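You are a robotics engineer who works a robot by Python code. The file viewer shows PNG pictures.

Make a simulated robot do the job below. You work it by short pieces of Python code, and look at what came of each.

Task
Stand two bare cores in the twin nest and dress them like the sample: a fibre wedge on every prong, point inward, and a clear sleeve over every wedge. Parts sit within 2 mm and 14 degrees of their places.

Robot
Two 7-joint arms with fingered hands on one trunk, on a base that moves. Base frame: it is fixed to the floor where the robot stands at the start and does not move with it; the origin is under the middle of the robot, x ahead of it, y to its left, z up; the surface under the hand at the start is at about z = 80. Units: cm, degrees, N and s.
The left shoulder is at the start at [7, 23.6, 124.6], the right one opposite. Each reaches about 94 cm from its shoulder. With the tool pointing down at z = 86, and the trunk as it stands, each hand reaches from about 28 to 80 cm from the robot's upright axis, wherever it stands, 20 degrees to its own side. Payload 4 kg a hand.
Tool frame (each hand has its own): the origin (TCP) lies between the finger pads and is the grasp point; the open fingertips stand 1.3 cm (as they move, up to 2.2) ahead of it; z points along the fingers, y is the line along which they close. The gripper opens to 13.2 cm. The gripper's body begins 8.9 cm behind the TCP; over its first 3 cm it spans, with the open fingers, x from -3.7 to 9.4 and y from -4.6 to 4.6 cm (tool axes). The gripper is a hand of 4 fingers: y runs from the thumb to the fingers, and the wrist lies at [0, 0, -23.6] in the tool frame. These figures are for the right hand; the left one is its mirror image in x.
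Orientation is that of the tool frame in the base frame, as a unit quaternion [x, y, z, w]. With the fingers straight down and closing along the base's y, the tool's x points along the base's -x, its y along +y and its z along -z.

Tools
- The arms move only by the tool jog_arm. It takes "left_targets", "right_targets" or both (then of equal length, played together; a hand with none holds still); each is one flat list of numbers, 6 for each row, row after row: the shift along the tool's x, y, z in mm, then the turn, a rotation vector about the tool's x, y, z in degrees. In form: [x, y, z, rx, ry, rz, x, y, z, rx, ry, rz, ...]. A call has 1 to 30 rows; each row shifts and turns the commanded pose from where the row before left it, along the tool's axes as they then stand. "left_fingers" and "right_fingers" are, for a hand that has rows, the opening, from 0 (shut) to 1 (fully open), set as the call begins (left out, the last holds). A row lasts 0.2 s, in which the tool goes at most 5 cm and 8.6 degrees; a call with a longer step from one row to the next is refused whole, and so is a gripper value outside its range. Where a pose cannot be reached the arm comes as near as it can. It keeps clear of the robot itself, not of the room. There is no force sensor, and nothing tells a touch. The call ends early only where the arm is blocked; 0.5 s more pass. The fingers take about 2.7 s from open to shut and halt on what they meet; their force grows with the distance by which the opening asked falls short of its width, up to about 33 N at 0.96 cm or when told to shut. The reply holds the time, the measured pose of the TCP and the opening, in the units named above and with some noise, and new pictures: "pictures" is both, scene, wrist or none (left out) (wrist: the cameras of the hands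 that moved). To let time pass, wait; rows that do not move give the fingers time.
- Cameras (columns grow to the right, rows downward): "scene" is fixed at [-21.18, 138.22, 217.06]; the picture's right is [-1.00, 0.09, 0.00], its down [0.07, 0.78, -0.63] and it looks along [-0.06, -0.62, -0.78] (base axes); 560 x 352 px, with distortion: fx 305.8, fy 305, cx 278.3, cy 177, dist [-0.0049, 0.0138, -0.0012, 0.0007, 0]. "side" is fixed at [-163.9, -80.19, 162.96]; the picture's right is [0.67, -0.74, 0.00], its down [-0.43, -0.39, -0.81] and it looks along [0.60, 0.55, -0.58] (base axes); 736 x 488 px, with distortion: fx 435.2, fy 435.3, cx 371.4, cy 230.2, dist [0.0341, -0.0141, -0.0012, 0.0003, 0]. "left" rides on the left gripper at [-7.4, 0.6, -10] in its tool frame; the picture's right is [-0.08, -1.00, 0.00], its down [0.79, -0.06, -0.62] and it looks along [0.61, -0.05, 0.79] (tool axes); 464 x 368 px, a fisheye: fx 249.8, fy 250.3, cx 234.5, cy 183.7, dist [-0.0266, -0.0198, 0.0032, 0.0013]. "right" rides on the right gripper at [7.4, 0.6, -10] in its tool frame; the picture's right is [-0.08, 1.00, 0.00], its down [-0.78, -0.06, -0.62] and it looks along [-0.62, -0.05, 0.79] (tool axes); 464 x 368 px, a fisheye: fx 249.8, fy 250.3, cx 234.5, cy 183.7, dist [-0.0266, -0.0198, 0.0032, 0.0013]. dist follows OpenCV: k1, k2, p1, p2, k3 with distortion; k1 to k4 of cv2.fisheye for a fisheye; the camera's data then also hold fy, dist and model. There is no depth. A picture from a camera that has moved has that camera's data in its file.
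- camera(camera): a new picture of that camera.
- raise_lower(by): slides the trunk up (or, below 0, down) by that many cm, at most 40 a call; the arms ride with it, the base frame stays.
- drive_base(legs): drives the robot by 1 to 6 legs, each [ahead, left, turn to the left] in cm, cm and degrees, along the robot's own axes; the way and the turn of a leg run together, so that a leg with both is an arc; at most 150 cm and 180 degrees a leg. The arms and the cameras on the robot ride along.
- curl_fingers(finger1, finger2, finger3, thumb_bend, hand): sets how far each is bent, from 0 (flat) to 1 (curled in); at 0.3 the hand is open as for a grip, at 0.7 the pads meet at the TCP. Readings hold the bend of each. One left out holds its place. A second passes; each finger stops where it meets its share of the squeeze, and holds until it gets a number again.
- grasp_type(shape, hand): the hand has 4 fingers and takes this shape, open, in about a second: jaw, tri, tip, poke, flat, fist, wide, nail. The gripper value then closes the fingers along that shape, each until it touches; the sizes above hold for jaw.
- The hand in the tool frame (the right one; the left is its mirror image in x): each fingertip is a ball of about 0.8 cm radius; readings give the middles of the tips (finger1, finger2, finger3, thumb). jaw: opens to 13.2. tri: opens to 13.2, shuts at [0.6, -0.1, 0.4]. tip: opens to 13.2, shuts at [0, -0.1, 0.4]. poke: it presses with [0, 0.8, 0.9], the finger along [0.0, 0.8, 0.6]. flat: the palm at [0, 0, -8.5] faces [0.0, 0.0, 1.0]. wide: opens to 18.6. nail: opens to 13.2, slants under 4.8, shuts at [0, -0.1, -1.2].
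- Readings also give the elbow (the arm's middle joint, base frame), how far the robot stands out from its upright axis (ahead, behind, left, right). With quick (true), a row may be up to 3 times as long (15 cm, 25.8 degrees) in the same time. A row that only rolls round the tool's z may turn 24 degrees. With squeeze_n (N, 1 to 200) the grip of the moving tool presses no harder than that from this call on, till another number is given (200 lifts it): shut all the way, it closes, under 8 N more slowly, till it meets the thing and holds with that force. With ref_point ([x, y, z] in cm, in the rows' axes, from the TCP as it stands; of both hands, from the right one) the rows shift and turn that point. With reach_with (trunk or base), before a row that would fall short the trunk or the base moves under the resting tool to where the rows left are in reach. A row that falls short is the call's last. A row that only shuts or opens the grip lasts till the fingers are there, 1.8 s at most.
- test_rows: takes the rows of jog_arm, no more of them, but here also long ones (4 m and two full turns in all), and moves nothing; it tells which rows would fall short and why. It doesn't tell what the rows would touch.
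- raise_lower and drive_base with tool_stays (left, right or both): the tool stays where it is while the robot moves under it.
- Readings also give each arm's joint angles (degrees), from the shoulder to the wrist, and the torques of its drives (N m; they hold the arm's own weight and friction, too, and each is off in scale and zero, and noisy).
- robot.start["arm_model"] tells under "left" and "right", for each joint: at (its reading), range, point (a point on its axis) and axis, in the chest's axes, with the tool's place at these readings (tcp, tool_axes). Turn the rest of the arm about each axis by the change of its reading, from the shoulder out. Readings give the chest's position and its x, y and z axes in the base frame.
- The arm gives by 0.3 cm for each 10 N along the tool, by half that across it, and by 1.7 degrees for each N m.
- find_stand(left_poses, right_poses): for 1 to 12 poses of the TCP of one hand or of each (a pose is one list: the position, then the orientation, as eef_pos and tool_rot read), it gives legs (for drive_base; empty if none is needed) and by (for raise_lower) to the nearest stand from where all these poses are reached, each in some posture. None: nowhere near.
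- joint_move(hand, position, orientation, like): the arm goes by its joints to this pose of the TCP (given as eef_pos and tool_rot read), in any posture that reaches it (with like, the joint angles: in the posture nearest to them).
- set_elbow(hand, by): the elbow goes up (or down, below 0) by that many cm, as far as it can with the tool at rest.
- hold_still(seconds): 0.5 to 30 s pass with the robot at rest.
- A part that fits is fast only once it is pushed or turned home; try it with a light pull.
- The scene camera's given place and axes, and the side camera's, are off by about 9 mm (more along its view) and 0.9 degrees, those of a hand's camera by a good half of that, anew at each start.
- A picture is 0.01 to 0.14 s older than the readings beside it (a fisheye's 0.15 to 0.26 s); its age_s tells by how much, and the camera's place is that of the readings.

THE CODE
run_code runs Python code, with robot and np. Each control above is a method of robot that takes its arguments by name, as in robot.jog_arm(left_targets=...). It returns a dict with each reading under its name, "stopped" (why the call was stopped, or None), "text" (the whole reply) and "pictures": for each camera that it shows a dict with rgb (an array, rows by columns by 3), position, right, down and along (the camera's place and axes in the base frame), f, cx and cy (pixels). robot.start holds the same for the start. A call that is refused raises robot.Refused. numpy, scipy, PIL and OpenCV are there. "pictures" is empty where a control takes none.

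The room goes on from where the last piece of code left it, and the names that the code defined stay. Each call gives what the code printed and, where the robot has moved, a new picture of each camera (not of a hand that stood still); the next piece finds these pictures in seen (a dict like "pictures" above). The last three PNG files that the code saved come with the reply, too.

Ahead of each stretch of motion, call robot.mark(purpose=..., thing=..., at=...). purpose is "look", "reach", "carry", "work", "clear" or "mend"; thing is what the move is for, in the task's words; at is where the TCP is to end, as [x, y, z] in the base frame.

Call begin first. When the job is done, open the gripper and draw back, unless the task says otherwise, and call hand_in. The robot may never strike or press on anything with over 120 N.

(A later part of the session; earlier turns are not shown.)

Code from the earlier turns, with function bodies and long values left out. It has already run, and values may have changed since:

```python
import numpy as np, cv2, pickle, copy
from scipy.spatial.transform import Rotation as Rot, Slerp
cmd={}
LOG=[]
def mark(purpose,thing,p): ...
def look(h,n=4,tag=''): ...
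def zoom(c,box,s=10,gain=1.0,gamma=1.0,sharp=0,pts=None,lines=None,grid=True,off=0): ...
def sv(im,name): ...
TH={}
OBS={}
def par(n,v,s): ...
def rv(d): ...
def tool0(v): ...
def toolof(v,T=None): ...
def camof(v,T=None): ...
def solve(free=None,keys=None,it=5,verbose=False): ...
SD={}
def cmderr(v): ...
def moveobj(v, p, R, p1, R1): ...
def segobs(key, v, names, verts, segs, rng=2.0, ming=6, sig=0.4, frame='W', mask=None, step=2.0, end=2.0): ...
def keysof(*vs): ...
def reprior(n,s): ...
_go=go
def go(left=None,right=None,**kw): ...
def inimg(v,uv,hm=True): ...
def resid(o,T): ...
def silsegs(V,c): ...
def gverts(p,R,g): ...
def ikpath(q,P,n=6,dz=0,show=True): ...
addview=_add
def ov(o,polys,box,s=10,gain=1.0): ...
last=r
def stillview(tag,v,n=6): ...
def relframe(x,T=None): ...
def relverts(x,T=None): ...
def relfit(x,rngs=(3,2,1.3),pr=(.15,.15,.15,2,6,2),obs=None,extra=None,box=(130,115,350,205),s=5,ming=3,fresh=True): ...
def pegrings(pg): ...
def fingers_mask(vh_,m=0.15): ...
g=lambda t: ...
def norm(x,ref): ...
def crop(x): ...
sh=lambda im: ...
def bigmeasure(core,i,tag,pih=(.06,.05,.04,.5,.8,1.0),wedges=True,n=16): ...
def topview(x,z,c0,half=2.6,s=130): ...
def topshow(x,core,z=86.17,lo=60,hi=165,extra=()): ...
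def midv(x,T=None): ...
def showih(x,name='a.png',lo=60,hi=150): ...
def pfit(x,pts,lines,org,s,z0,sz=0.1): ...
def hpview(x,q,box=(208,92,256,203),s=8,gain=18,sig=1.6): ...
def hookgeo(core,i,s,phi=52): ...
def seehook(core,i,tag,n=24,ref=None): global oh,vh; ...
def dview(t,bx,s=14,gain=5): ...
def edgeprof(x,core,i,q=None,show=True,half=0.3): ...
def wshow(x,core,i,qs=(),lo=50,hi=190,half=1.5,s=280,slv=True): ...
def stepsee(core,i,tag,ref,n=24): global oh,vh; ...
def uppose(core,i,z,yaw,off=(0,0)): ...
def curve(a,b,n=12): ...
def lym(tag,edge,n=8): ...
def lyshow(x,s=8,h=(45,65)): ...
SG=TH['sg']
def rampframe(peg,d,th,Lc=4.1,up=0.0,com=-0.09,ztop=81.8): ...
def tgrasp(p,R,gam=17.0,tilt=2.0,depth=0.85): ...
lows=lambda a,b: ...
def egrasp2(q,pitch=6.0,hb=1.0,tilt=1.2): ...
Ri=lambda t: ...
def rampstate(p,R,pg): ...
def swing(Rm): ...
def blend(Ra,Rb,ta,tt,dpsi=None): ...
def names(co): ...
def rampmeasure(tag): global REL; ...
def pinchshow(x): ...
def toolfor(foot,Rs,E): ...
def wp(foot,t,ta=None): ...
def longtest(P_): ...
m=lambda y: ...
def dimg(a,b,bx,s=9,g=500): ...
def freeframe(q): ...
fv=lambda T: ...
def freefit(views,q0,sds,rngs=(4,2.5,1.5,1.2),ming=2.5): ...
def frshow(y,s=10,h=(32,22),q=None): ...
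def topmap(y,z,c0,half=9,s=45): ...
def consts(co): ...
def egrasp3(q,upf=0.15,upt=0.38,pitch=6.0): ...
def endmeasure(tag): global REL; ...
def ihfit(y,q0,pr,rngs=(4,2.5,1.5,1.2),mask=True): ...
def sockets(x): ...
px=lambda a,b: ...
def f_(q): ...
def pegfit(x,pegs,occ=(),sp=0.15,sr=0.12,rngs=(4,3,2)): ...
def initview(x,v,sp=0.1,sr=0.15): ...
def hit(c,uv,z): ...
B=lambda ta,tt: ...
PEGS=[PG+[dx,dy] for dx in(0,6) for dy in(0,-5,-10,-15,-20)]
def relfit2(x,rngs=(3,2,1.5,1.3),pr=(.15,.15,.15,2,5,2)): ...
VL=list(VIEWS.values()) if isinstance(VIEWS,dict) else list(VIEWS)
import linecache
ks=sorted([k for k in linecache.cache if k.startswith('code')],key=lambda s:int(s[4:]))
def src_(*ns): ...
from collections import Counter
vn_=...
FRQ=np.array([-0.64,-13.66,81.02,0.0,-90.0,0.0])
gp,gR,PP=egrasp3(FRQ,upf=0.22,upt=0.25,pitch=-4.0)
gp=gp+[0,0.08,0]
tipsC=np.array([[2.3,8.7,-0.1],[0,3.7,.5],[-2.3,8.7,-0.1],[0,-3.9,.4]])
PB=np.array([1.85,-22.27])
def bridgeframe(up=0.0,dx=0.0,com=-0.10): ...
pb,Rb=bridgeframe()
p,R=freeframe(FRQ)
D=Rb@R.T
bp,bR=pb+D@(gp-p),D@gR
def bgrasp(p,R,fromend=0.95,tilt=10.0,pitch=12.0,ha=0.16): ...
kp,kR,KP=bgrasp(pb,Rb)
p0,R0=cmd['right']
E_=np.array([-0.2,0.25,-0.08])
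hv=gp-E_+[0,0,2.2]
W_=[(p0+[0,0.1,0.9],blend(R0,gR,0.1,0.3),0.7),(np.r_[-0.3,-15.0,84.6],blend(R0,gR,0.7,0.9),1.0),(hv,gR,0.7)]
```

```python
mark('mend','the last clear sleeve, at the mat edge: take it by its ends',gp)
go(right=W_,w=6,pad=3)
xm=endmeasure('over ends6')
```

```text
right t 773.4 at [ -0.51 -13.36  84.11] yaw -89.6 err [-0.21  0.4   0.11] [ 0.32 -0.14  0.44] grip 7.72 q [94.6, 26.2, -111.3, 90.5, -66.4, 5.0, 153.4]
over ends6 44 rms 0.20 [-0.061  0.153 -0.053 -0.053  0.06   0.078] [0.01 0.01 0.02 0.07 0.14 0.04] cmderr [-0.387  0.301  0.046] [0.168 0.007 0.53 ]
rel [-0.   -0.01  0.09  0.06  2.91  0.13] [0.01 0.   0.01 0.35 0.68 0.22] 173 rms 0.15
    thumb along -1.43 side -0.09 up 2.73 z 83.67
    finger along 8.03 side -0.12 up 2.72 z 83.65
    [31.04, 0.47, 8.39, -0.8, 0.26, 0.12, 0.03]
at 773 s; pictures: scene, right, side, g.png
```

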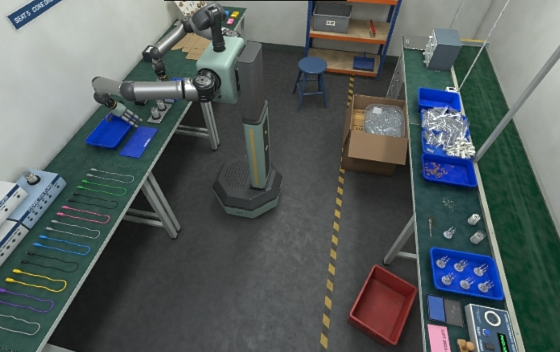

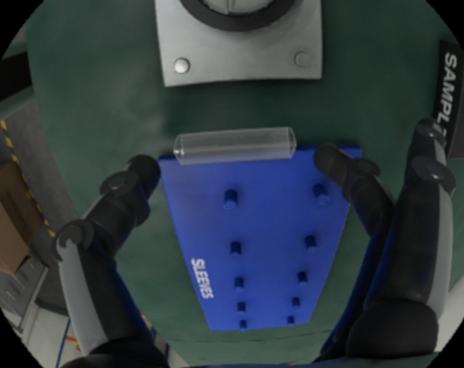

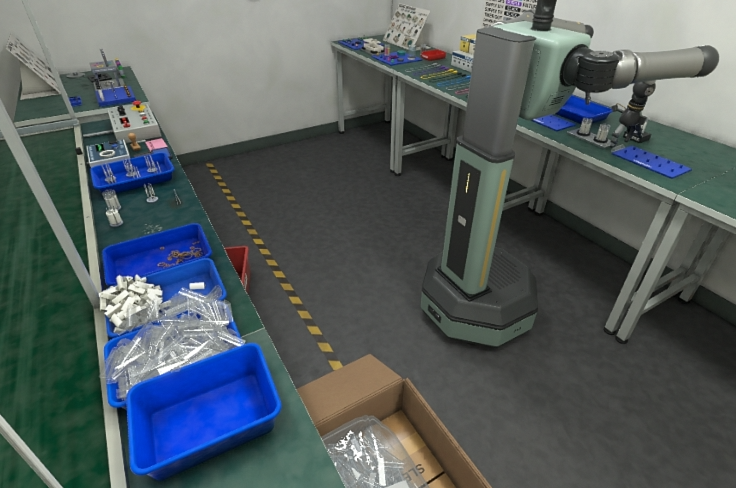

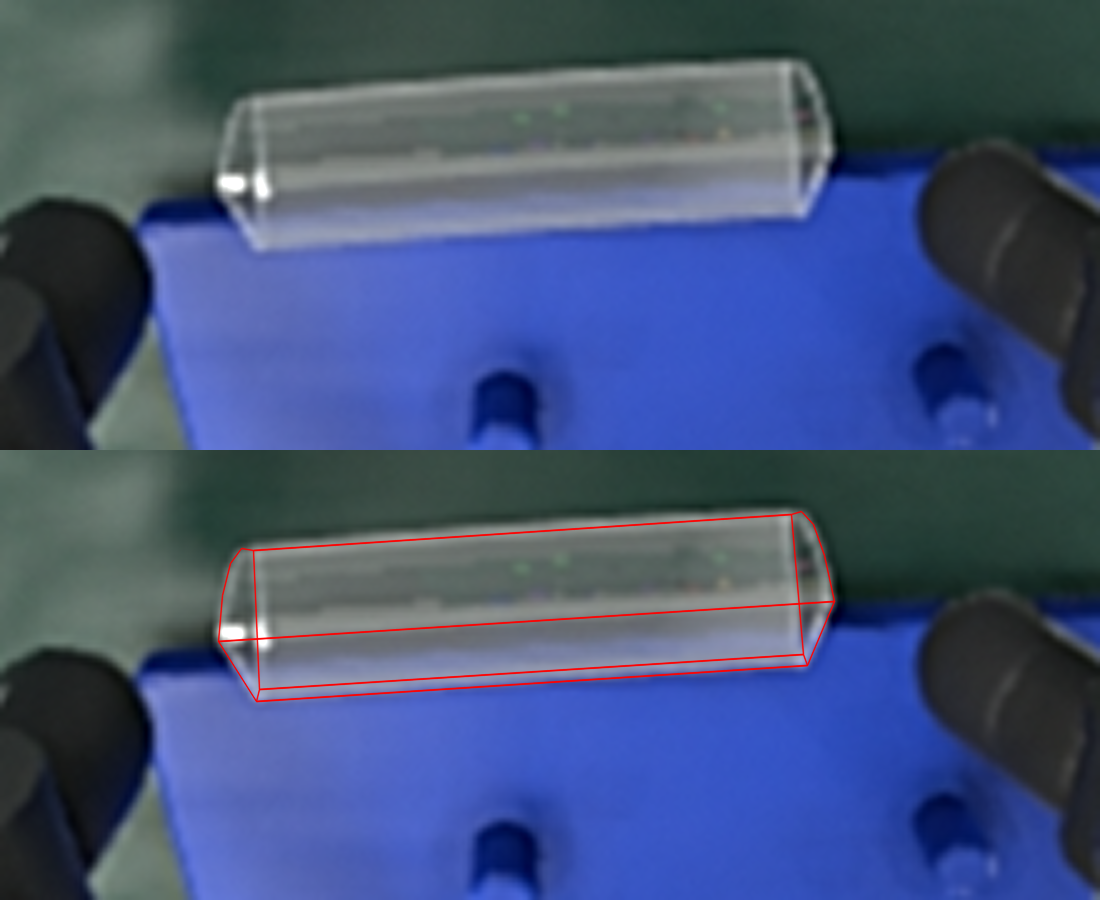

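```python
p,R=relframe(xm); c_=p+R[:,2]*3.355; FRQ=np.array([c_[0],c_[1],c_[2],np.degrees(np.arctan2(R[1,2],R[0,2])),-92.5,0.]); print(FRQ)
a0,b0=cmd['right']; a=a0+[0.0,0.0,-2.38]
go(right=[(a+[0,0,1.0],b0,0.7),(a,b0,0.4)],rf=0.56,pad=2)
xm=endmeasure('at ends6')
```

```text
[ -0.649 -13.656  80.931  -0.082 -92.5     0.   ]
right t 775.1 at [ -0.46 -13.48  81.64] yaw -89.6 err [-0.16  0.28  0.02] [ 0.32 -0.14  0.44] grip 7.35 q [92.0, 25.6, -112.0, 88.4, -64.6, 3.5, 152.1]
at ends6 31 rms 0.30 [-0.002 -0.051 -0.023 -0.006  0.087  0.068] [0.01 0.01 0.02 0.13 0.14 0.07] cmderr [-0.287  0.219 -0.04 ] [0.27  0.149 0.542]
rel [ 0.03 -0.01 -0.05  0.01 -0.09 -0.09] [0.01 0.01 0.01 0.33 0.47 0.23] 190 rms 0.24
    thumb along -1.18 side -0.06 up 0.18 z 81.16
    finger along 7.89 side -0.07 up 0.17 z 81.16
    [29.98, -0.17, 7.91, -0.78, 0.07, 0.06, 0.04]
at 775 s; pictures: scene, right, side, g.png
```

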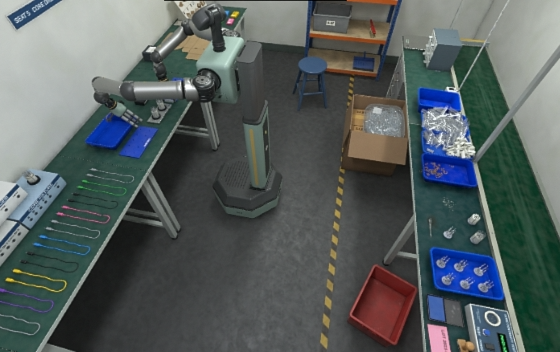

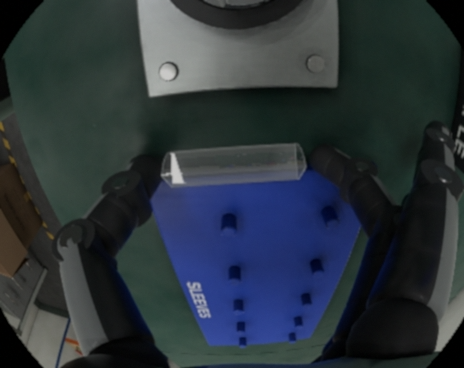

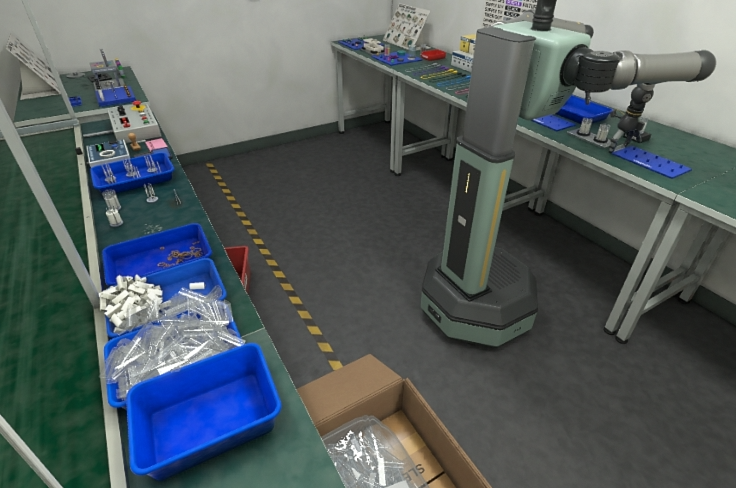

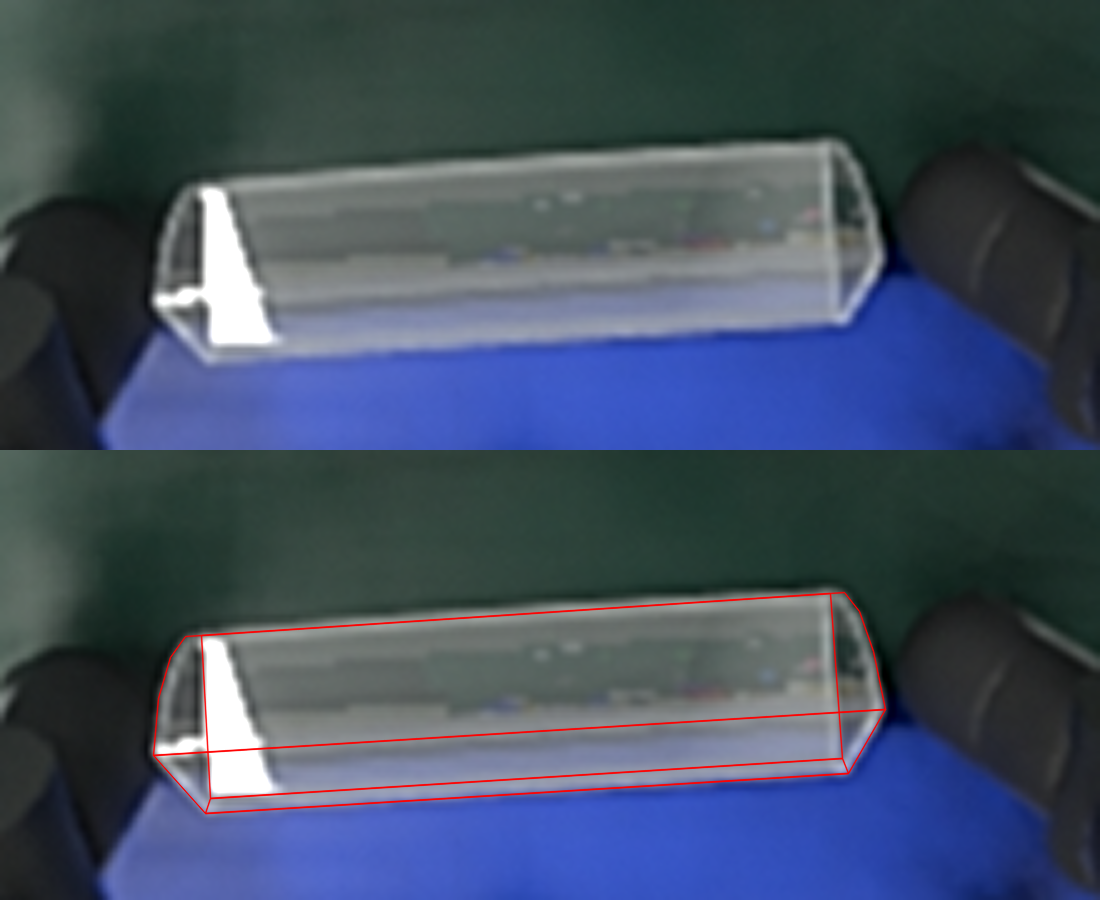

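```python
go(right=[cmd['right']],rf=0.0,squeeze_n=4,pad=2)
p,R=relframe(xm); x=stillview('grip ends6',xm,n=12); pt,Rt=toolof(x); ft=np.array(last['right_fingertips']); REL=((p-pt)@Rt,Rt.T@R)
REL[0][1]+=0.5*(ft[1,1]+ft[3,1])-(REL[0]+3.355*REL[1][:,2])[1]
relfit(x,rngs=(6,4,3,2,1.3),pr=(.2,.2,.2,2,5,2)); sockets(x); print(last['right_fingertips'],last['right_joint torques']); xm=x; print(relverts(xm)[[0,1,2,4,6,7,9,13]].round(2))
```

```text
right t 777.0 at [ -0.47 -13.48  81.62] yaw -89.6 err [-0.17  0.28  0.  ] [ 0.32 -0.14  0.44] grip 5.79 q [92.0, 25.6, -112.0, 88.5, -64.6, 3.5, 152.1]
rel [ 0.01  0.   -0.08  0.53 -1.35 -0.85] [0.05 0.2  0.11 0.47 4.01 0.32] 169 rms 0.19
    thumb along -0.46 side -0.03 up 0.15 z 81.24
    finger along 7.16 side -0.05 up 0.07 z 81.10
[[2.27, 9.01, -0.2], [0.05, 3.6, 0.52], [-2.37, 9.22, -0.4], [0.01, -4.02, 0.29]] [30.96, 0.45, 7.99, -0.76, 0.11, -0.08, 0.02]
[[ -4.12 -14.63  81.2 ]
 [ -4.13 -14.62  80.94]
 [ -4.16 -13.18  79.96]
 [ -4.15 -12.81  81.1 ]
 [ -4.14 -13.22  82.23]
 [  2.58 -14.53  81.14]
 [  2.55 -13.08  79.91]
 [  2.57 -13.12  82.18]]
at 777 s; pictures: scene, right, side, g.png
```

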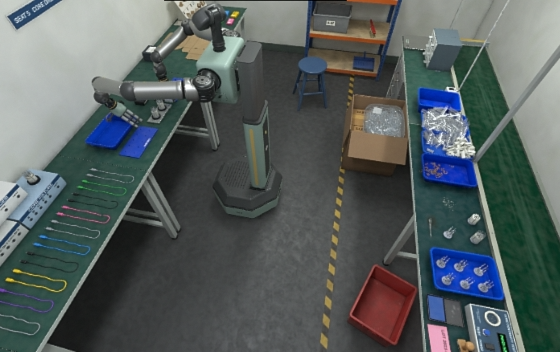

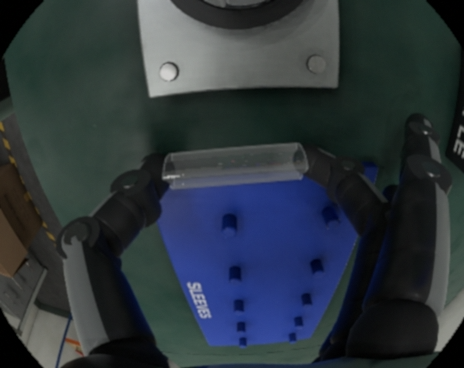

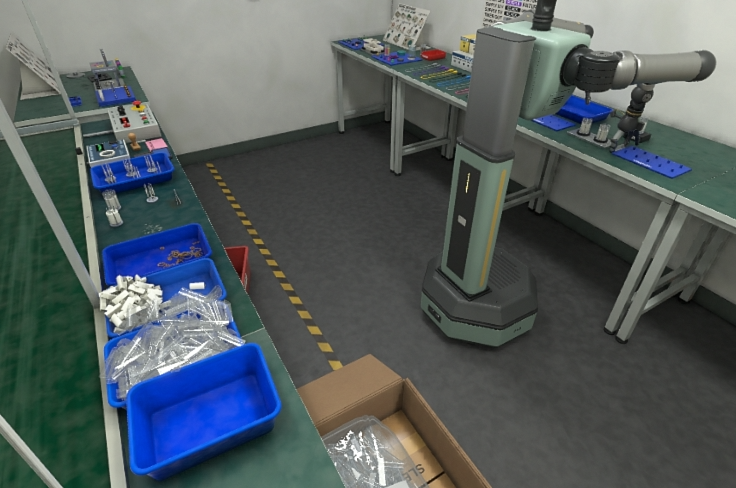

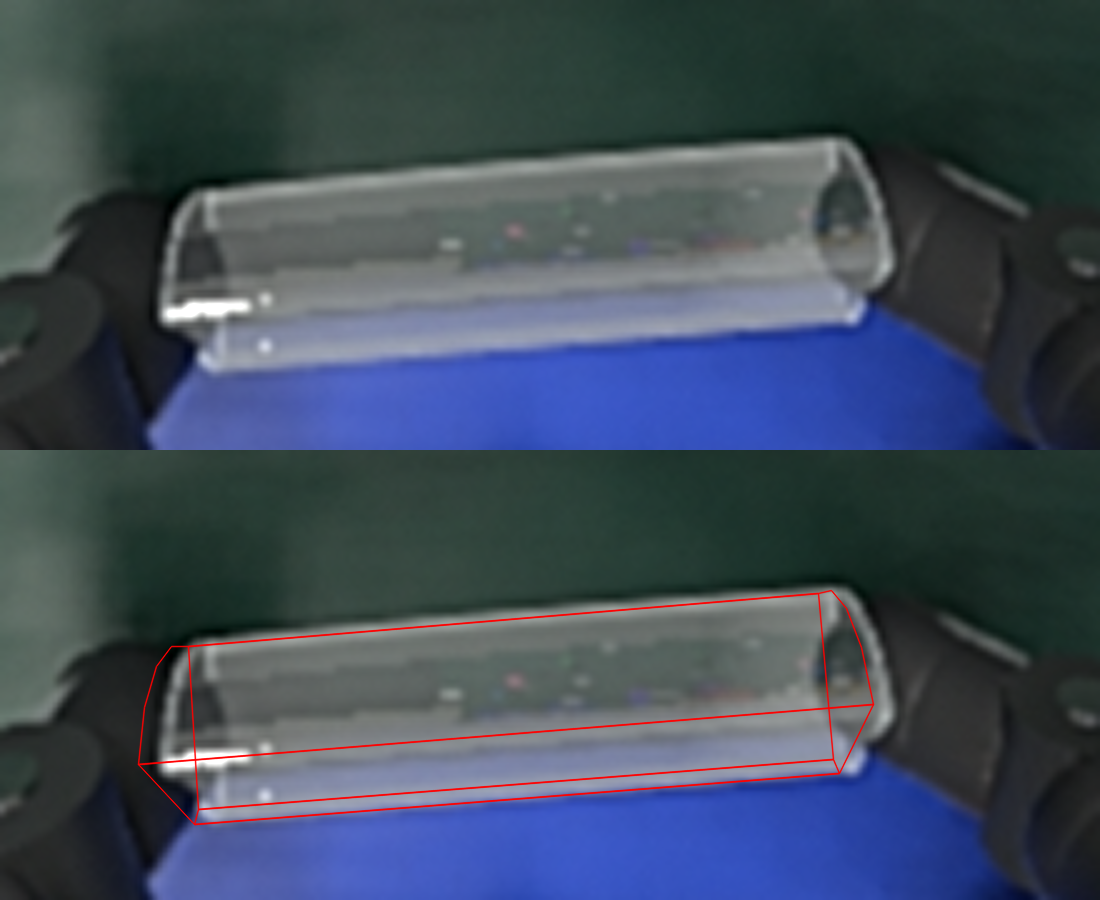

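```python
TH['rel'][1]+=0.2; TH['rel'][4]+=4
def relfit3(x,rngs=(3,2,1.5,1.3),pr=(.15,.15,.15,2,5,2),box=(150,125,325,205),s=6):
    reprior('rel',list(pr))
    for rng in rngs:
        c=camof(x); V=relverts(x); S=silsegs(V,c); fm=fingers_mask(x,0.15)
        ends=[s_ for s_ in S if abs(s_[0]-s_[1])!=7]; rest=[s_ for s_ in S if s_ not in ends]
        segobs('rels',x,['rel'],lambda T:relverts(x,T),rest,rng,3,0.35,mask=lambda X,uv,c:(~inimg(x,uv,hm=True))|fm(X,uv,c),step=1.5)
        segobs('rele',x,['rel'],lambda T:relverts(x,T),ends,rng,3,0.35,mask=lambda X,uv,c:np.zeros(len(X),bool),step=1.0,end=1.0)
        ks=[k for k in keysof(x) if k[1] in('rels','rele')]; solve(['rel'],ks,it=4)
    print('rel',TH['rel'].round(2),SD['rel'].round(2),[(len(resid(OBS[k],TH)),np.sqrt(np.mean(resid(OBS[k],TH)**2)).round(2)) for k in ks]); [OBS.pop(k) for k in ks]
    V=relverts(x); A=ov(x,[V[:7],V[7:]]+[V[[j,j+7]] for j in(2,6)],box,s,1.6); h_=A.shape[1]//2; sv(np.vstack([A[:,:h_],A[:,h_:]]),'g.png')
relfit3(xm); p,R=relframe(xm); print('roll',np.degrees(np.arctan2(R[1,0],R[2,0]))); sockets(xm)
pb,Rb=bridgeframe(up=0.8); a,b=moveobj(xm,p,R,pb,Rb); a=a+cmderr(xm)[0]-np.array([-0.2,0.25,-0.08]); print(a,swing(b))
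p0,R0=cmd['right']; B=lambda t:blend(R0,b,t,t)
W_=[(p0+[0,0.05,0.6],R0,0.4),(p0+[0.0,0,2.0],B(0.08),0.7),(np.r_[0.2,-15.2,84.5],B(0.3),1.0),(np.r_[1.3,-19.3,84.8],B(0.7),1.0),(a+[-0.1,0.6,0.6],B(0.96),0.9),(a,b,0.6)]
for a_,b_,*_ in W_: print(a_.round(1),(a_+tipsC@b_.T)[:,2].round(1),'sleeve low %.1f'%((relverts(xm)-toolof(xm)[0])@toolof(xm)[1]@b_.T+a_)[:,2].min())
```

```text
rel [-0.04  0.2  -0.07  0.94  2.66 -0.52] [0.01 0.   0.01 0.25 0.35 0.18] [(164, np.float64(0.14)), (67, np.float64(0.35))]
roll -95.0605650835612
    thumb along -0.66 side -0.07 up 0.13 z 81.24
    finger along 6.96 side -0.11 up 0.10 z 81.10
[  2.043 -22.759  83.856] (array([34.058, -1.835,  0.   ]), np.float64(-91.05686141669784))
[ -0.3 -13.7  82.2] [82.6 81.8 82.3 81.8] sleeve low 80.5
[ -0.3 -13.8  83.6] [84.1 83.2 83.6 83.2] sleeve low 82.0
[  0.2 -15.2  84.5] [85.3 84.1 84.2 84. ] sleeve low 82.9
[  1.3 -19.3  84.8] [86.  84.4 84.1 84.4] sleeve low 83.4
[  1.9 -22.2  84.5] [86.  84.1 83.5 84. ] sleeve low 83.2
[  2.  -22.8  83.9] [85.4 83.5 82.8 83.4] sleeve low 82.7
at 777 s; pictures: g.png
```

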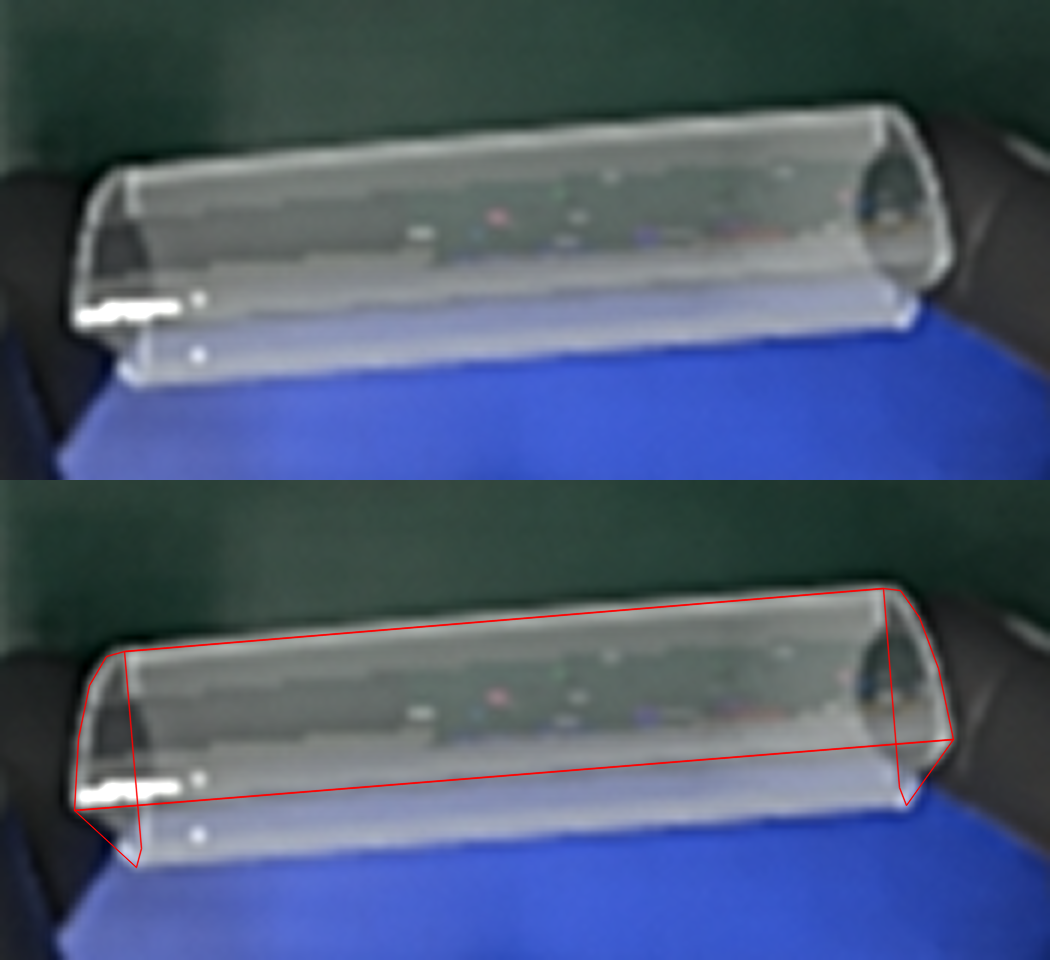

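```python
mark('mend','the last clear sleeve, laid across two pegs for a new grip',a-[0,0,0.8])
go(right=W_,w=5,pad=3)
x=look('right',12,tag='over bridge'); addview(x); 
def initerr(x,e,er=(0.2,0.1,0.4),sp=0.15,sr=0.15):
    po_,Ro_=x['cmd'][0]+e,rv(np.array(er,float))@x['cmd'][1]; p0_,R0_=tool0(x); par('v%d'%x['id'],np.r_[po_-p0_,Rot.from_matrix(Ro_@R0_.T).as_rotvec(degrees=True)],[sp]*3+[sr]*3)
print(cmderr(x)); pegfit(x,PEGS,occ=[relverts(x)],rngs=(7,5,3,2)); xm=x
relfit3(xm,pr=(.05,.05,.05,.6,1.5,.6))
def bridgestate(x):
    p,R=relframe(x); V=relverts(x); iA=min((0,1),key=lambda j:V[j,2]); iB=min((2,6),key=lambda j:V[j,2]); N=np.cross(V[iA]-V[iB],R[:,2]); N*=np.sign(N[2])/np.linalg.norm(N)
    for pg in(PB-[3,0],PB+[3,0]):
        C=np.r_[pg,81.8]; s_=(C-p)@R[:,2]; cm=p+s_*R[:,2]-0.1*R[:,0]; print('   peg at %.2f along, weight line %.2f toward the point, gap %.2f'%(s_,pg[1]-cm[1],(V[iA]-C)@N))
    print('   roll %.1f'%np.degrees(np.arcsin(N[1])),last['right_joint torques'])
bridgestate(xm)
V=relverts(xm); A=ov(xm,sum([pegrings(g) for g in PEGS],[])+[V[:7],V[7:]],(130,50,360,280),4,1.5); sv(A,'g.png')
```

```text
right t 781.5 at [  2.13 -22.61  83.88] yaw -91.0 err [0.09 0.15 0.02] [0.04 0.3  0.42] grip 5.81 q [84.9, 49.2, -106.1, 82.1, -48.5, 26.8, 128.4]
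(array([-0.025,  0.146, -0.143]), array([0.055, 0.334, 0.362]))
154 rms 0.50 [-0.063  0.062  0.08   0.157 -0.034  0.195] [0.01 0.01 0.01 0.08 0.1  0.02] cmderr [-0.087  0.208 -0.063] [0.211 0.3   0.558]
rel [-0.02  0.22 -0.07  0.85  2.69 -0.59] [0.01 0.   0.01 0.22 0.32 0.16] [(166, np.float64(0.14)), (70, np.float64(0.52))]
   peg at 0.24 along, weight line 0.03 toward the point, gap 0.85
   peg at 6.24 along, weight line 0.03 toward the point, gap 0.81
   roll 0.0 [27.61, 0.54, 9.05, 0.19, 1.14, 0.44, 0.07]
at 782 s; pictures: scene, right, side, g.png
```

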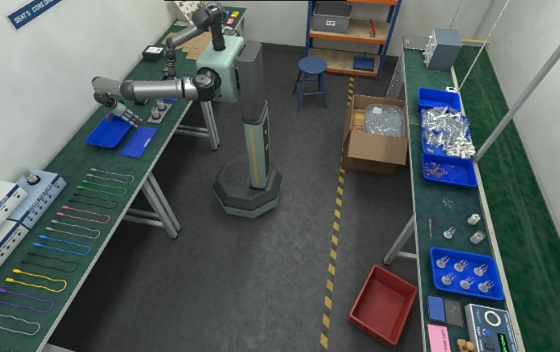

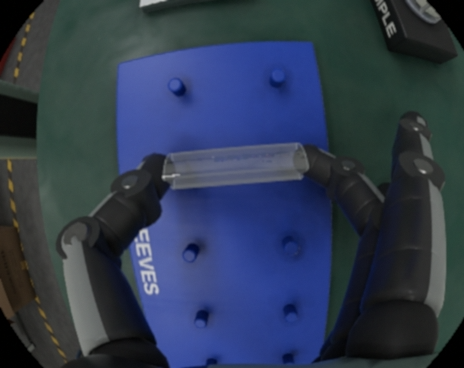

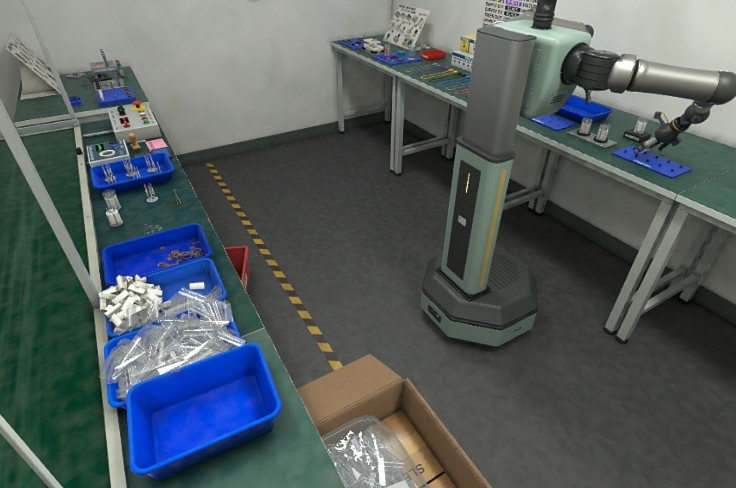

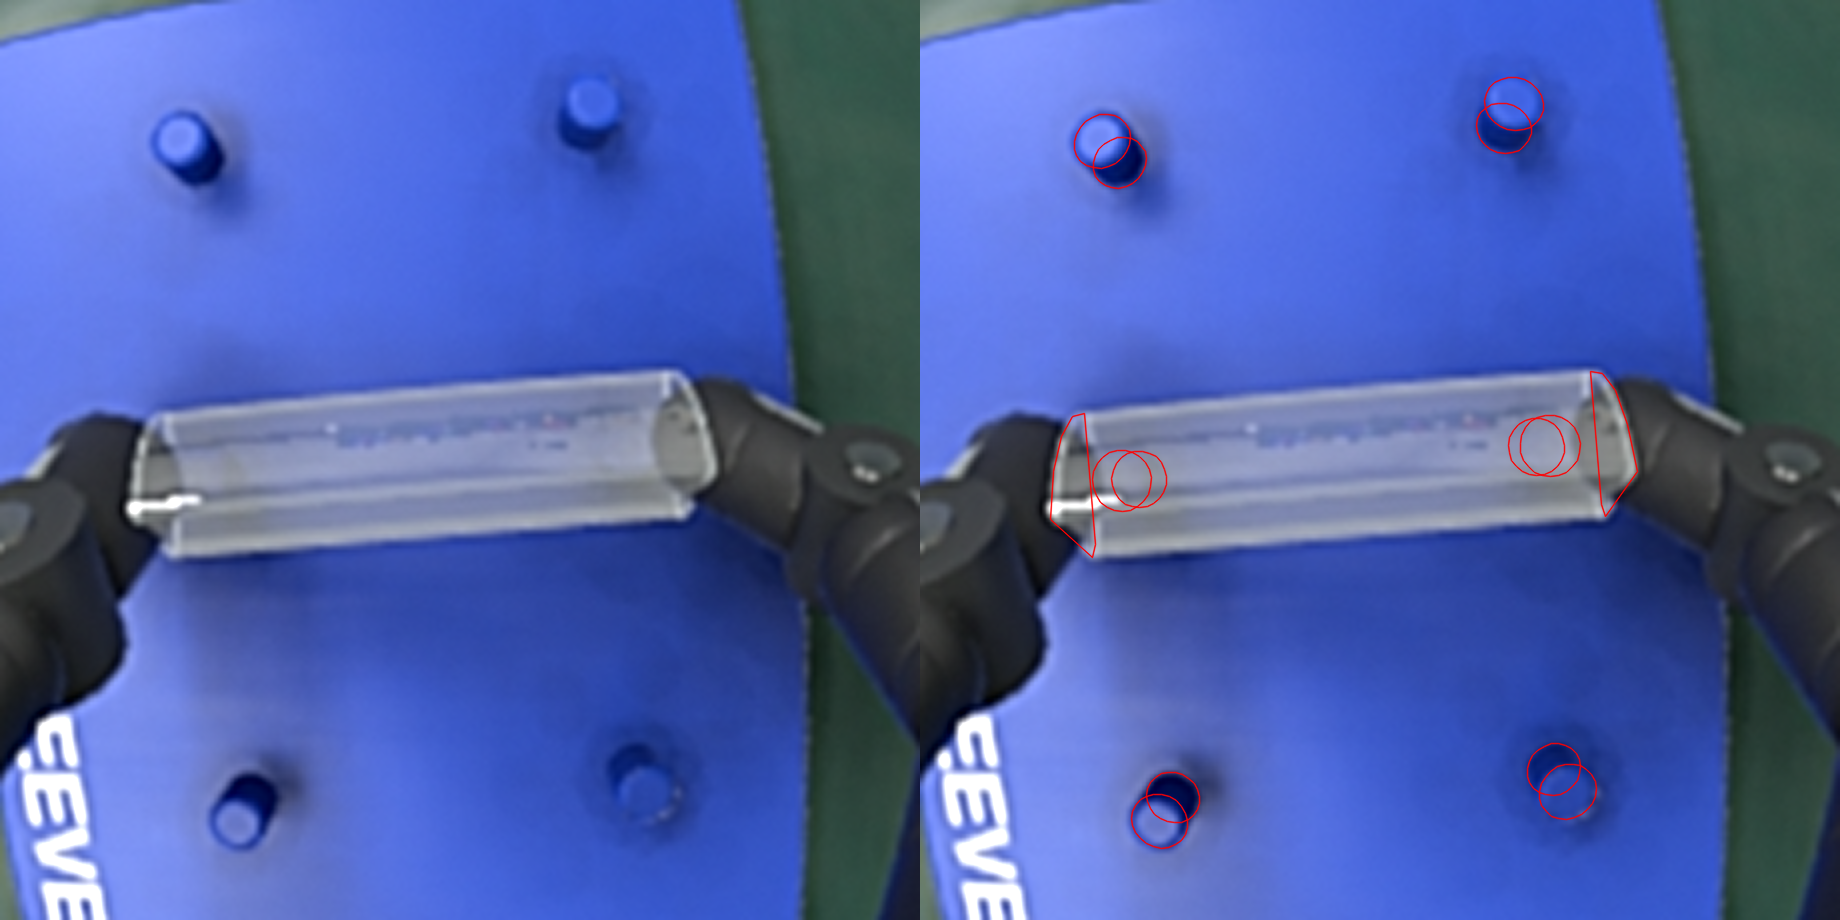

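```python
a=cmd['right'][0]+[-0.08,0.04,-0.80]
go(right=[(a,cmd['right'][1])],v=0.3,pad=3)
x=look('right',12,tag='on bridge'); addview(x); initview(x,xm); pegfit(x,PEGS,occ=[relverts(x)]); xm=x
relfit3(xm,pr=(.05,.05,.05,.6,1.5,.6)); bridgestate(xm)
V=relverts(xm); A=ov(xm,sum([pegrings(g) for g in PEGS],[])+[V[:7],V[7:]],(130,50,360,280),4,1.5); sv(A,'g.png')
```

```text
right t 783.5 at [  1.98 -22.49  83.06] yaw -91.0 err [0.01 0.23 0.  ] [0.19 0.32 0.43] grip 5.81 q [83.9, 48.9, -106.0, 81.8, -47.9, 26.4, 128.2]
156 rms 0.48 [-0.037  0.009 -0.005  0.124 -0.122  0.246] [0.01 0.01 0.01 0.08 0.1  0.02] cmderr [-0.113  0.304 -0.029] [0.267 0.23  0.609]
rel [-0.02  0.22 -0.06  0.91  3.36 -0.57] [0.01 0.   0.01 0.22 0.33 0.16] [(166, np.float64(0.14)), (73, np.float64(0.55))]
   peg at 0.34 along, weight line -0.11 toward the point, gap 0.08
   peg at 6.34 along, weight line -0.12 toward the point, gap 0.04
   roll -0.7 [27.91, 1.25, 8.31, 0.04, 0.8, 0.32, 0.05]
at 784 s; pictures: scene, right, side, g.png
```

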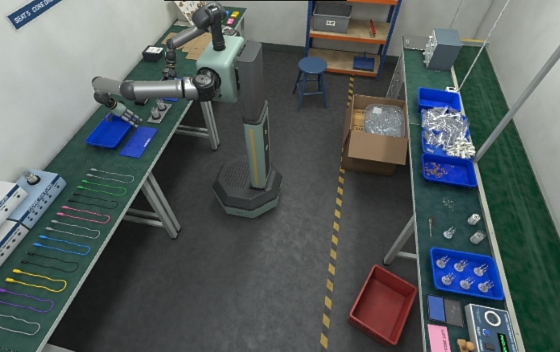

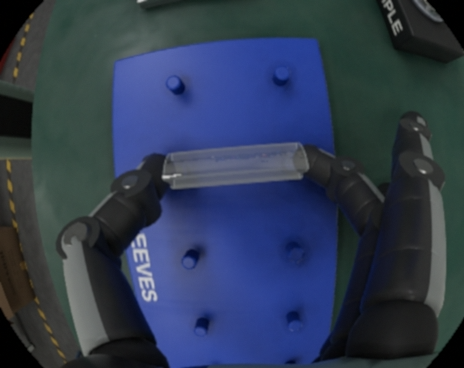

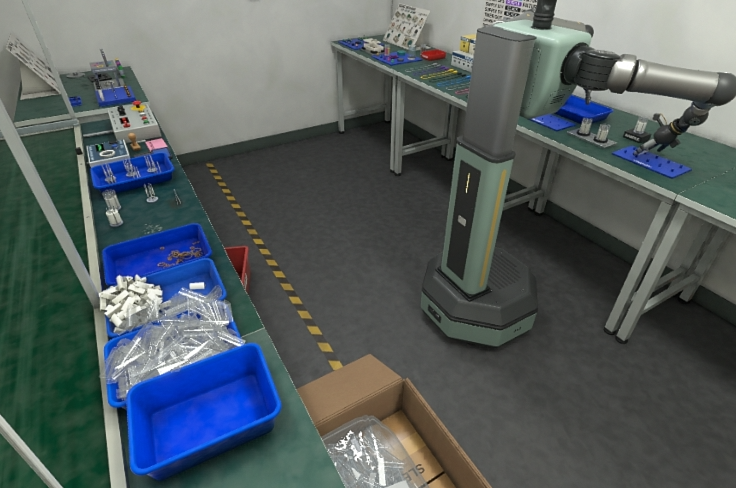

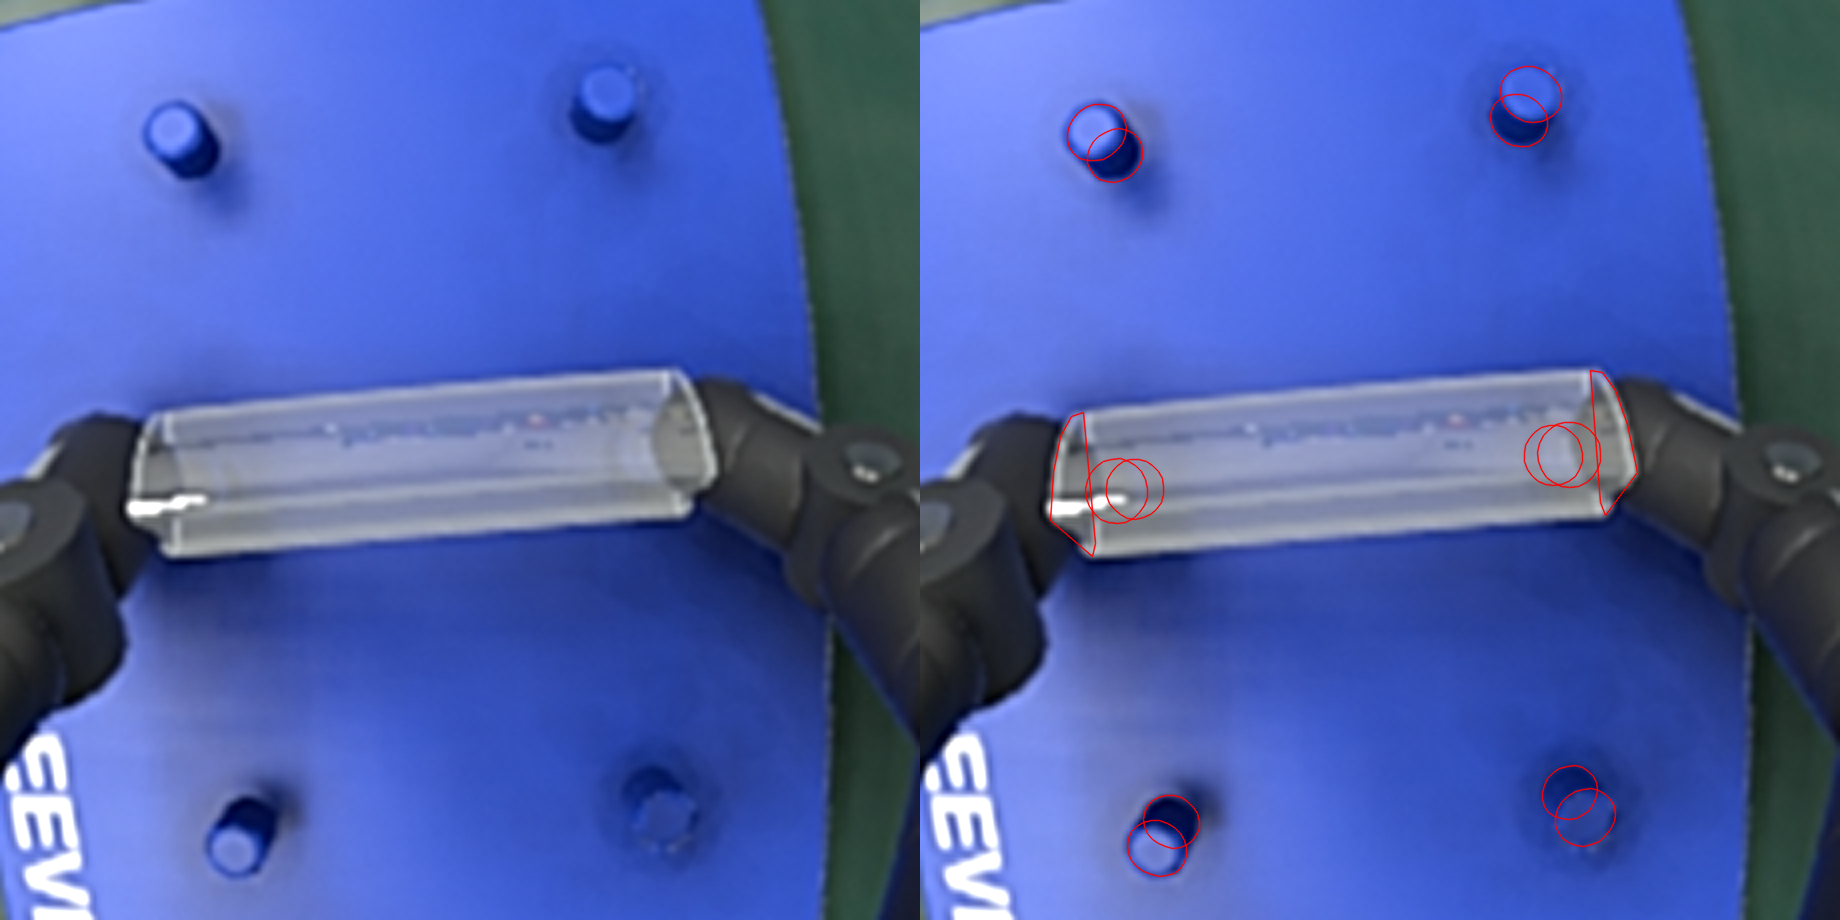

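```python
p,R=relframe(xm)
go(right=[cmd['right']],rf=0.57,pad=2)
x=stillview('bridge free',xm,n=12); pt,Rt=toolof(x); REL=((p-pt)@Rt,Rt.T@R); par('rel',np.zeros(6),[.1]*3+[2]*3)
relfit3(x,rngs=(5,3,2,1.3),pr=(.15,.2,.08,1,3,2),box=(140,115,335,215),s=5); bridgestate(x); PSL,RSL=relframe(x); xr=x
```

```text
right t 785.3 at [  1.97 -22.51  83.03] yaw -91.0 err [ 0.01  0.21 -0.03] [0.04 0.3  0.42] grip 7.44 q [83.9, 48.9, -106.0, 81.7, -47.9, 26.4, 128.2]
rel [ 0.01  0.   -0.04 -0.48  2.04 -0.25] [0.   0.   0.01 0.23 0.29 0.17] [(167, np.float64(0.19)), (73, np.float64(0.16))]
   peg at 0.33 along, weight line -0.09 toward the point, gap 0.08
   peg at 6.33 along, weight line -0.10 toward the point, gap 0.10
   roll -2.7 [28.42, 0.91, 8.75, 0.06, 1.03, 0.52, 0.03]
at 785 s; pictures: scene, right, side, g.png
```

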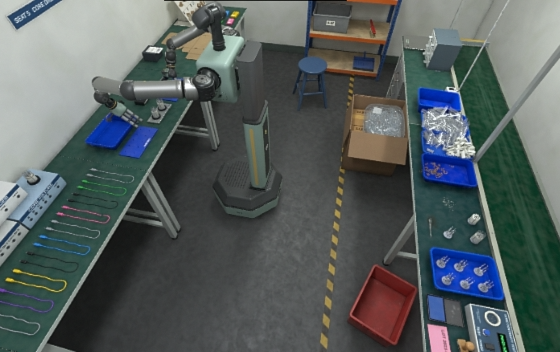

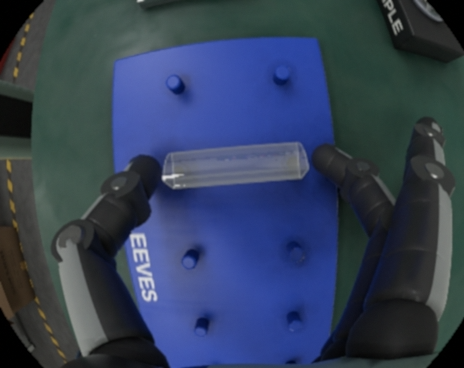

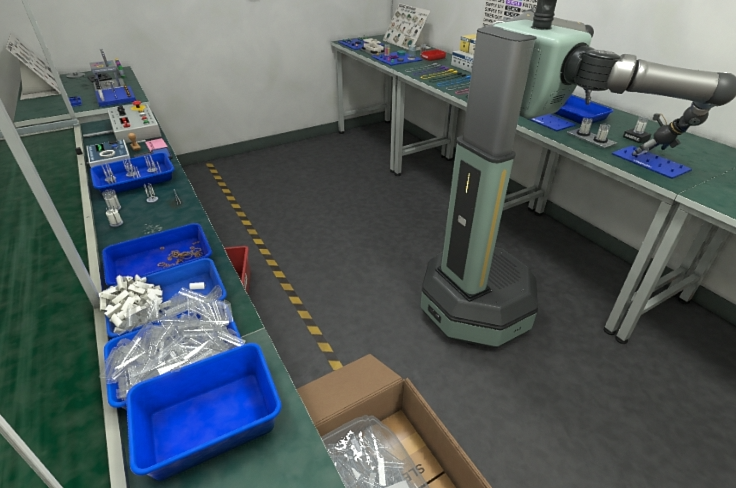

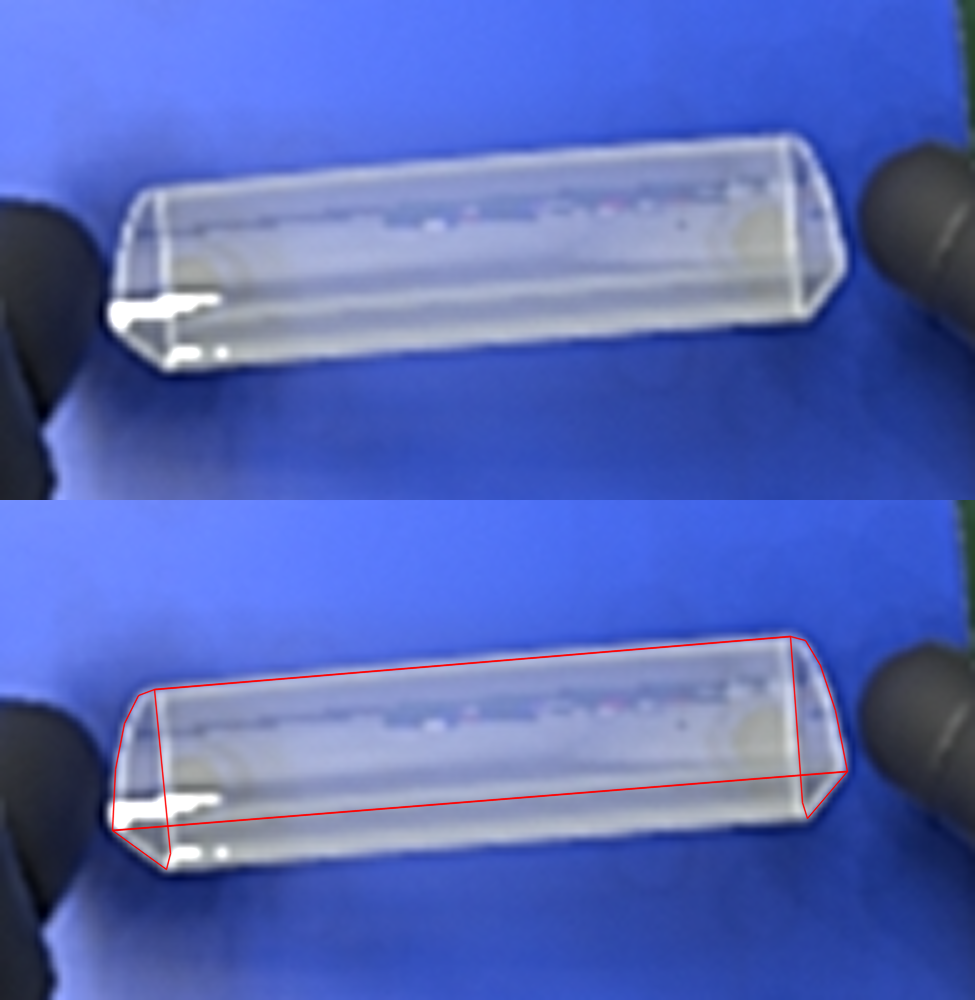

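```python
pb0,Rb0=bridgeframe(); pb0=pb0+[PSL[0]-pb0[0],(PSL+0.0)[1]-pb0[1],0.04]; print(pb0,PSL)
kp,kR,KP=bgrasp(pb0,Rb0,fromend=1.2,tilt=10,pitch=12,ha=0.18); E_=np.array([-0.15,0.35,-0.13]); hv=kp-E_-2.9*kR[:,2]; print(kp,hv,(kp+np.array([[0,2.1,.5],[0,-2.25,.35]])@kR.T).round(2))
p0,R0=cmd['right']; B=lambda ta,tt:blend(R0,kR,ta,tt,dpsi=90)
W1=[(p0+[-0.08,0,1.0],R0,0.7),(p0+[-0.1,0,2.6],B(0,0.15),1.0)]
W2=[(np.r_[0.6,-23.0,86.1],B(0.45,0.65),1.0),(hv+[0,0,0.2],B(0.92,0.97),1.0),(hv,kR,0.6)]
for a_,b_,*_ in W1+W2: print(a_.round(1),(a_+np.array(last['right_fingertips'])@b_.T)[:,2].round(1))
mark('mend','the last clear sleeve, across two pegs: pinch it near one end',kp)
go(right=W1,w=7,ease=False); go(right=W2,rf=0.21,w=8,pad=3)
x=look('right',12,tag='over bridge pinch'); addview(x); print(cmderr(x)); pegfit(x,PEGS,occ=[gverts(PSL,RSL,SG)],rngs=(6,4,3,2)); xm=x
pt,Rt=toolof(x); REL=((PSL-pt)@Rt,Rt.T@RSL); par('rel',np.zeros(6),[.1]*3+[2]*3)
relfit(x,rngs=(4,3,2,1.3),pr=(.1,.1,.08,0.7,0.7,1.0),box=(190,110,290,250),s=6); bridgestate(x); print(last['right_fingertips'])
```

```text
[ -1.485 -22.256  82.493] [ -1.485 -22.256  82.532]
[ -0.353 -22.207  82.744] [ -0.806 -23.05   85.667] [[ -0.25 -20.05  82.63]
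 [ -0.28 -24.36  82.02]]
[  1.9 -22.7  84.1] [86.2 83.7 83.9 83.7]
[  1.9 -22.7  85.7] [88.  85.5 86.  85.2]
[  0.6 -23.   86.1] [90.2 87.1 90.  84.3]
[ -0.8 -23.   85.9] [88.2 86.4 89.5 84.6]
[ -0.8 -23.   85.7] [87.6 86.  89.  84.5]
right t 786.6 at [  1.92 -22.35  85.82] yaw -91.5 err [0.06 0.37 0.16] [0.48 0.28 0.31] grip 7.46 q [87.8, 50.5, -106.2, 87.4, -50.1, 21.8, 131.3]
right t 789.9 at [ -0.82 -22.88  85.7 ] yaw 0.1 err [-0.02  0.17  0.03] [0.32 0.16 0.15] grip 2.66 q [102.9, 46.1, -123.0, 106.4, -49.8, -2.8, 58.4]
(array([-0.049,  0.233, -0.053]), array([0.308, 0.051, 0.079]))
181 rms 0.47 [-0.01  -0.033  0.008  0.009  0.034  0.194] [0.01 0.01 0.01 0.06 0.1  0.04] cmderr [-0.059  0.2   -0.044] [0.316 0.085 0.273]
rel [-0.11 -0.02  0.1   0.63 -0.56  0.03] [0.02 0.   0.03 0.46 0.25 0.1 ] 135 rms 0.20
   peg at 0.20 along, weight line -0.10 toward the point, gap -0.03
   peg at 6.20 along, weight line -0.08 toward the point, gap 0.05
   roll -2.1 [25.96, -1.55, 8.51, -0.88, 0.76, 0.04, 0.11]
[[2.29, 10.17, -1.24], [0.05, 2.25, 0.61], [-2.28, 10.15, -1.2], [-0.02, -2.36, 0.41]]
at 790 s; pictures: scene, right, side, g.png
```

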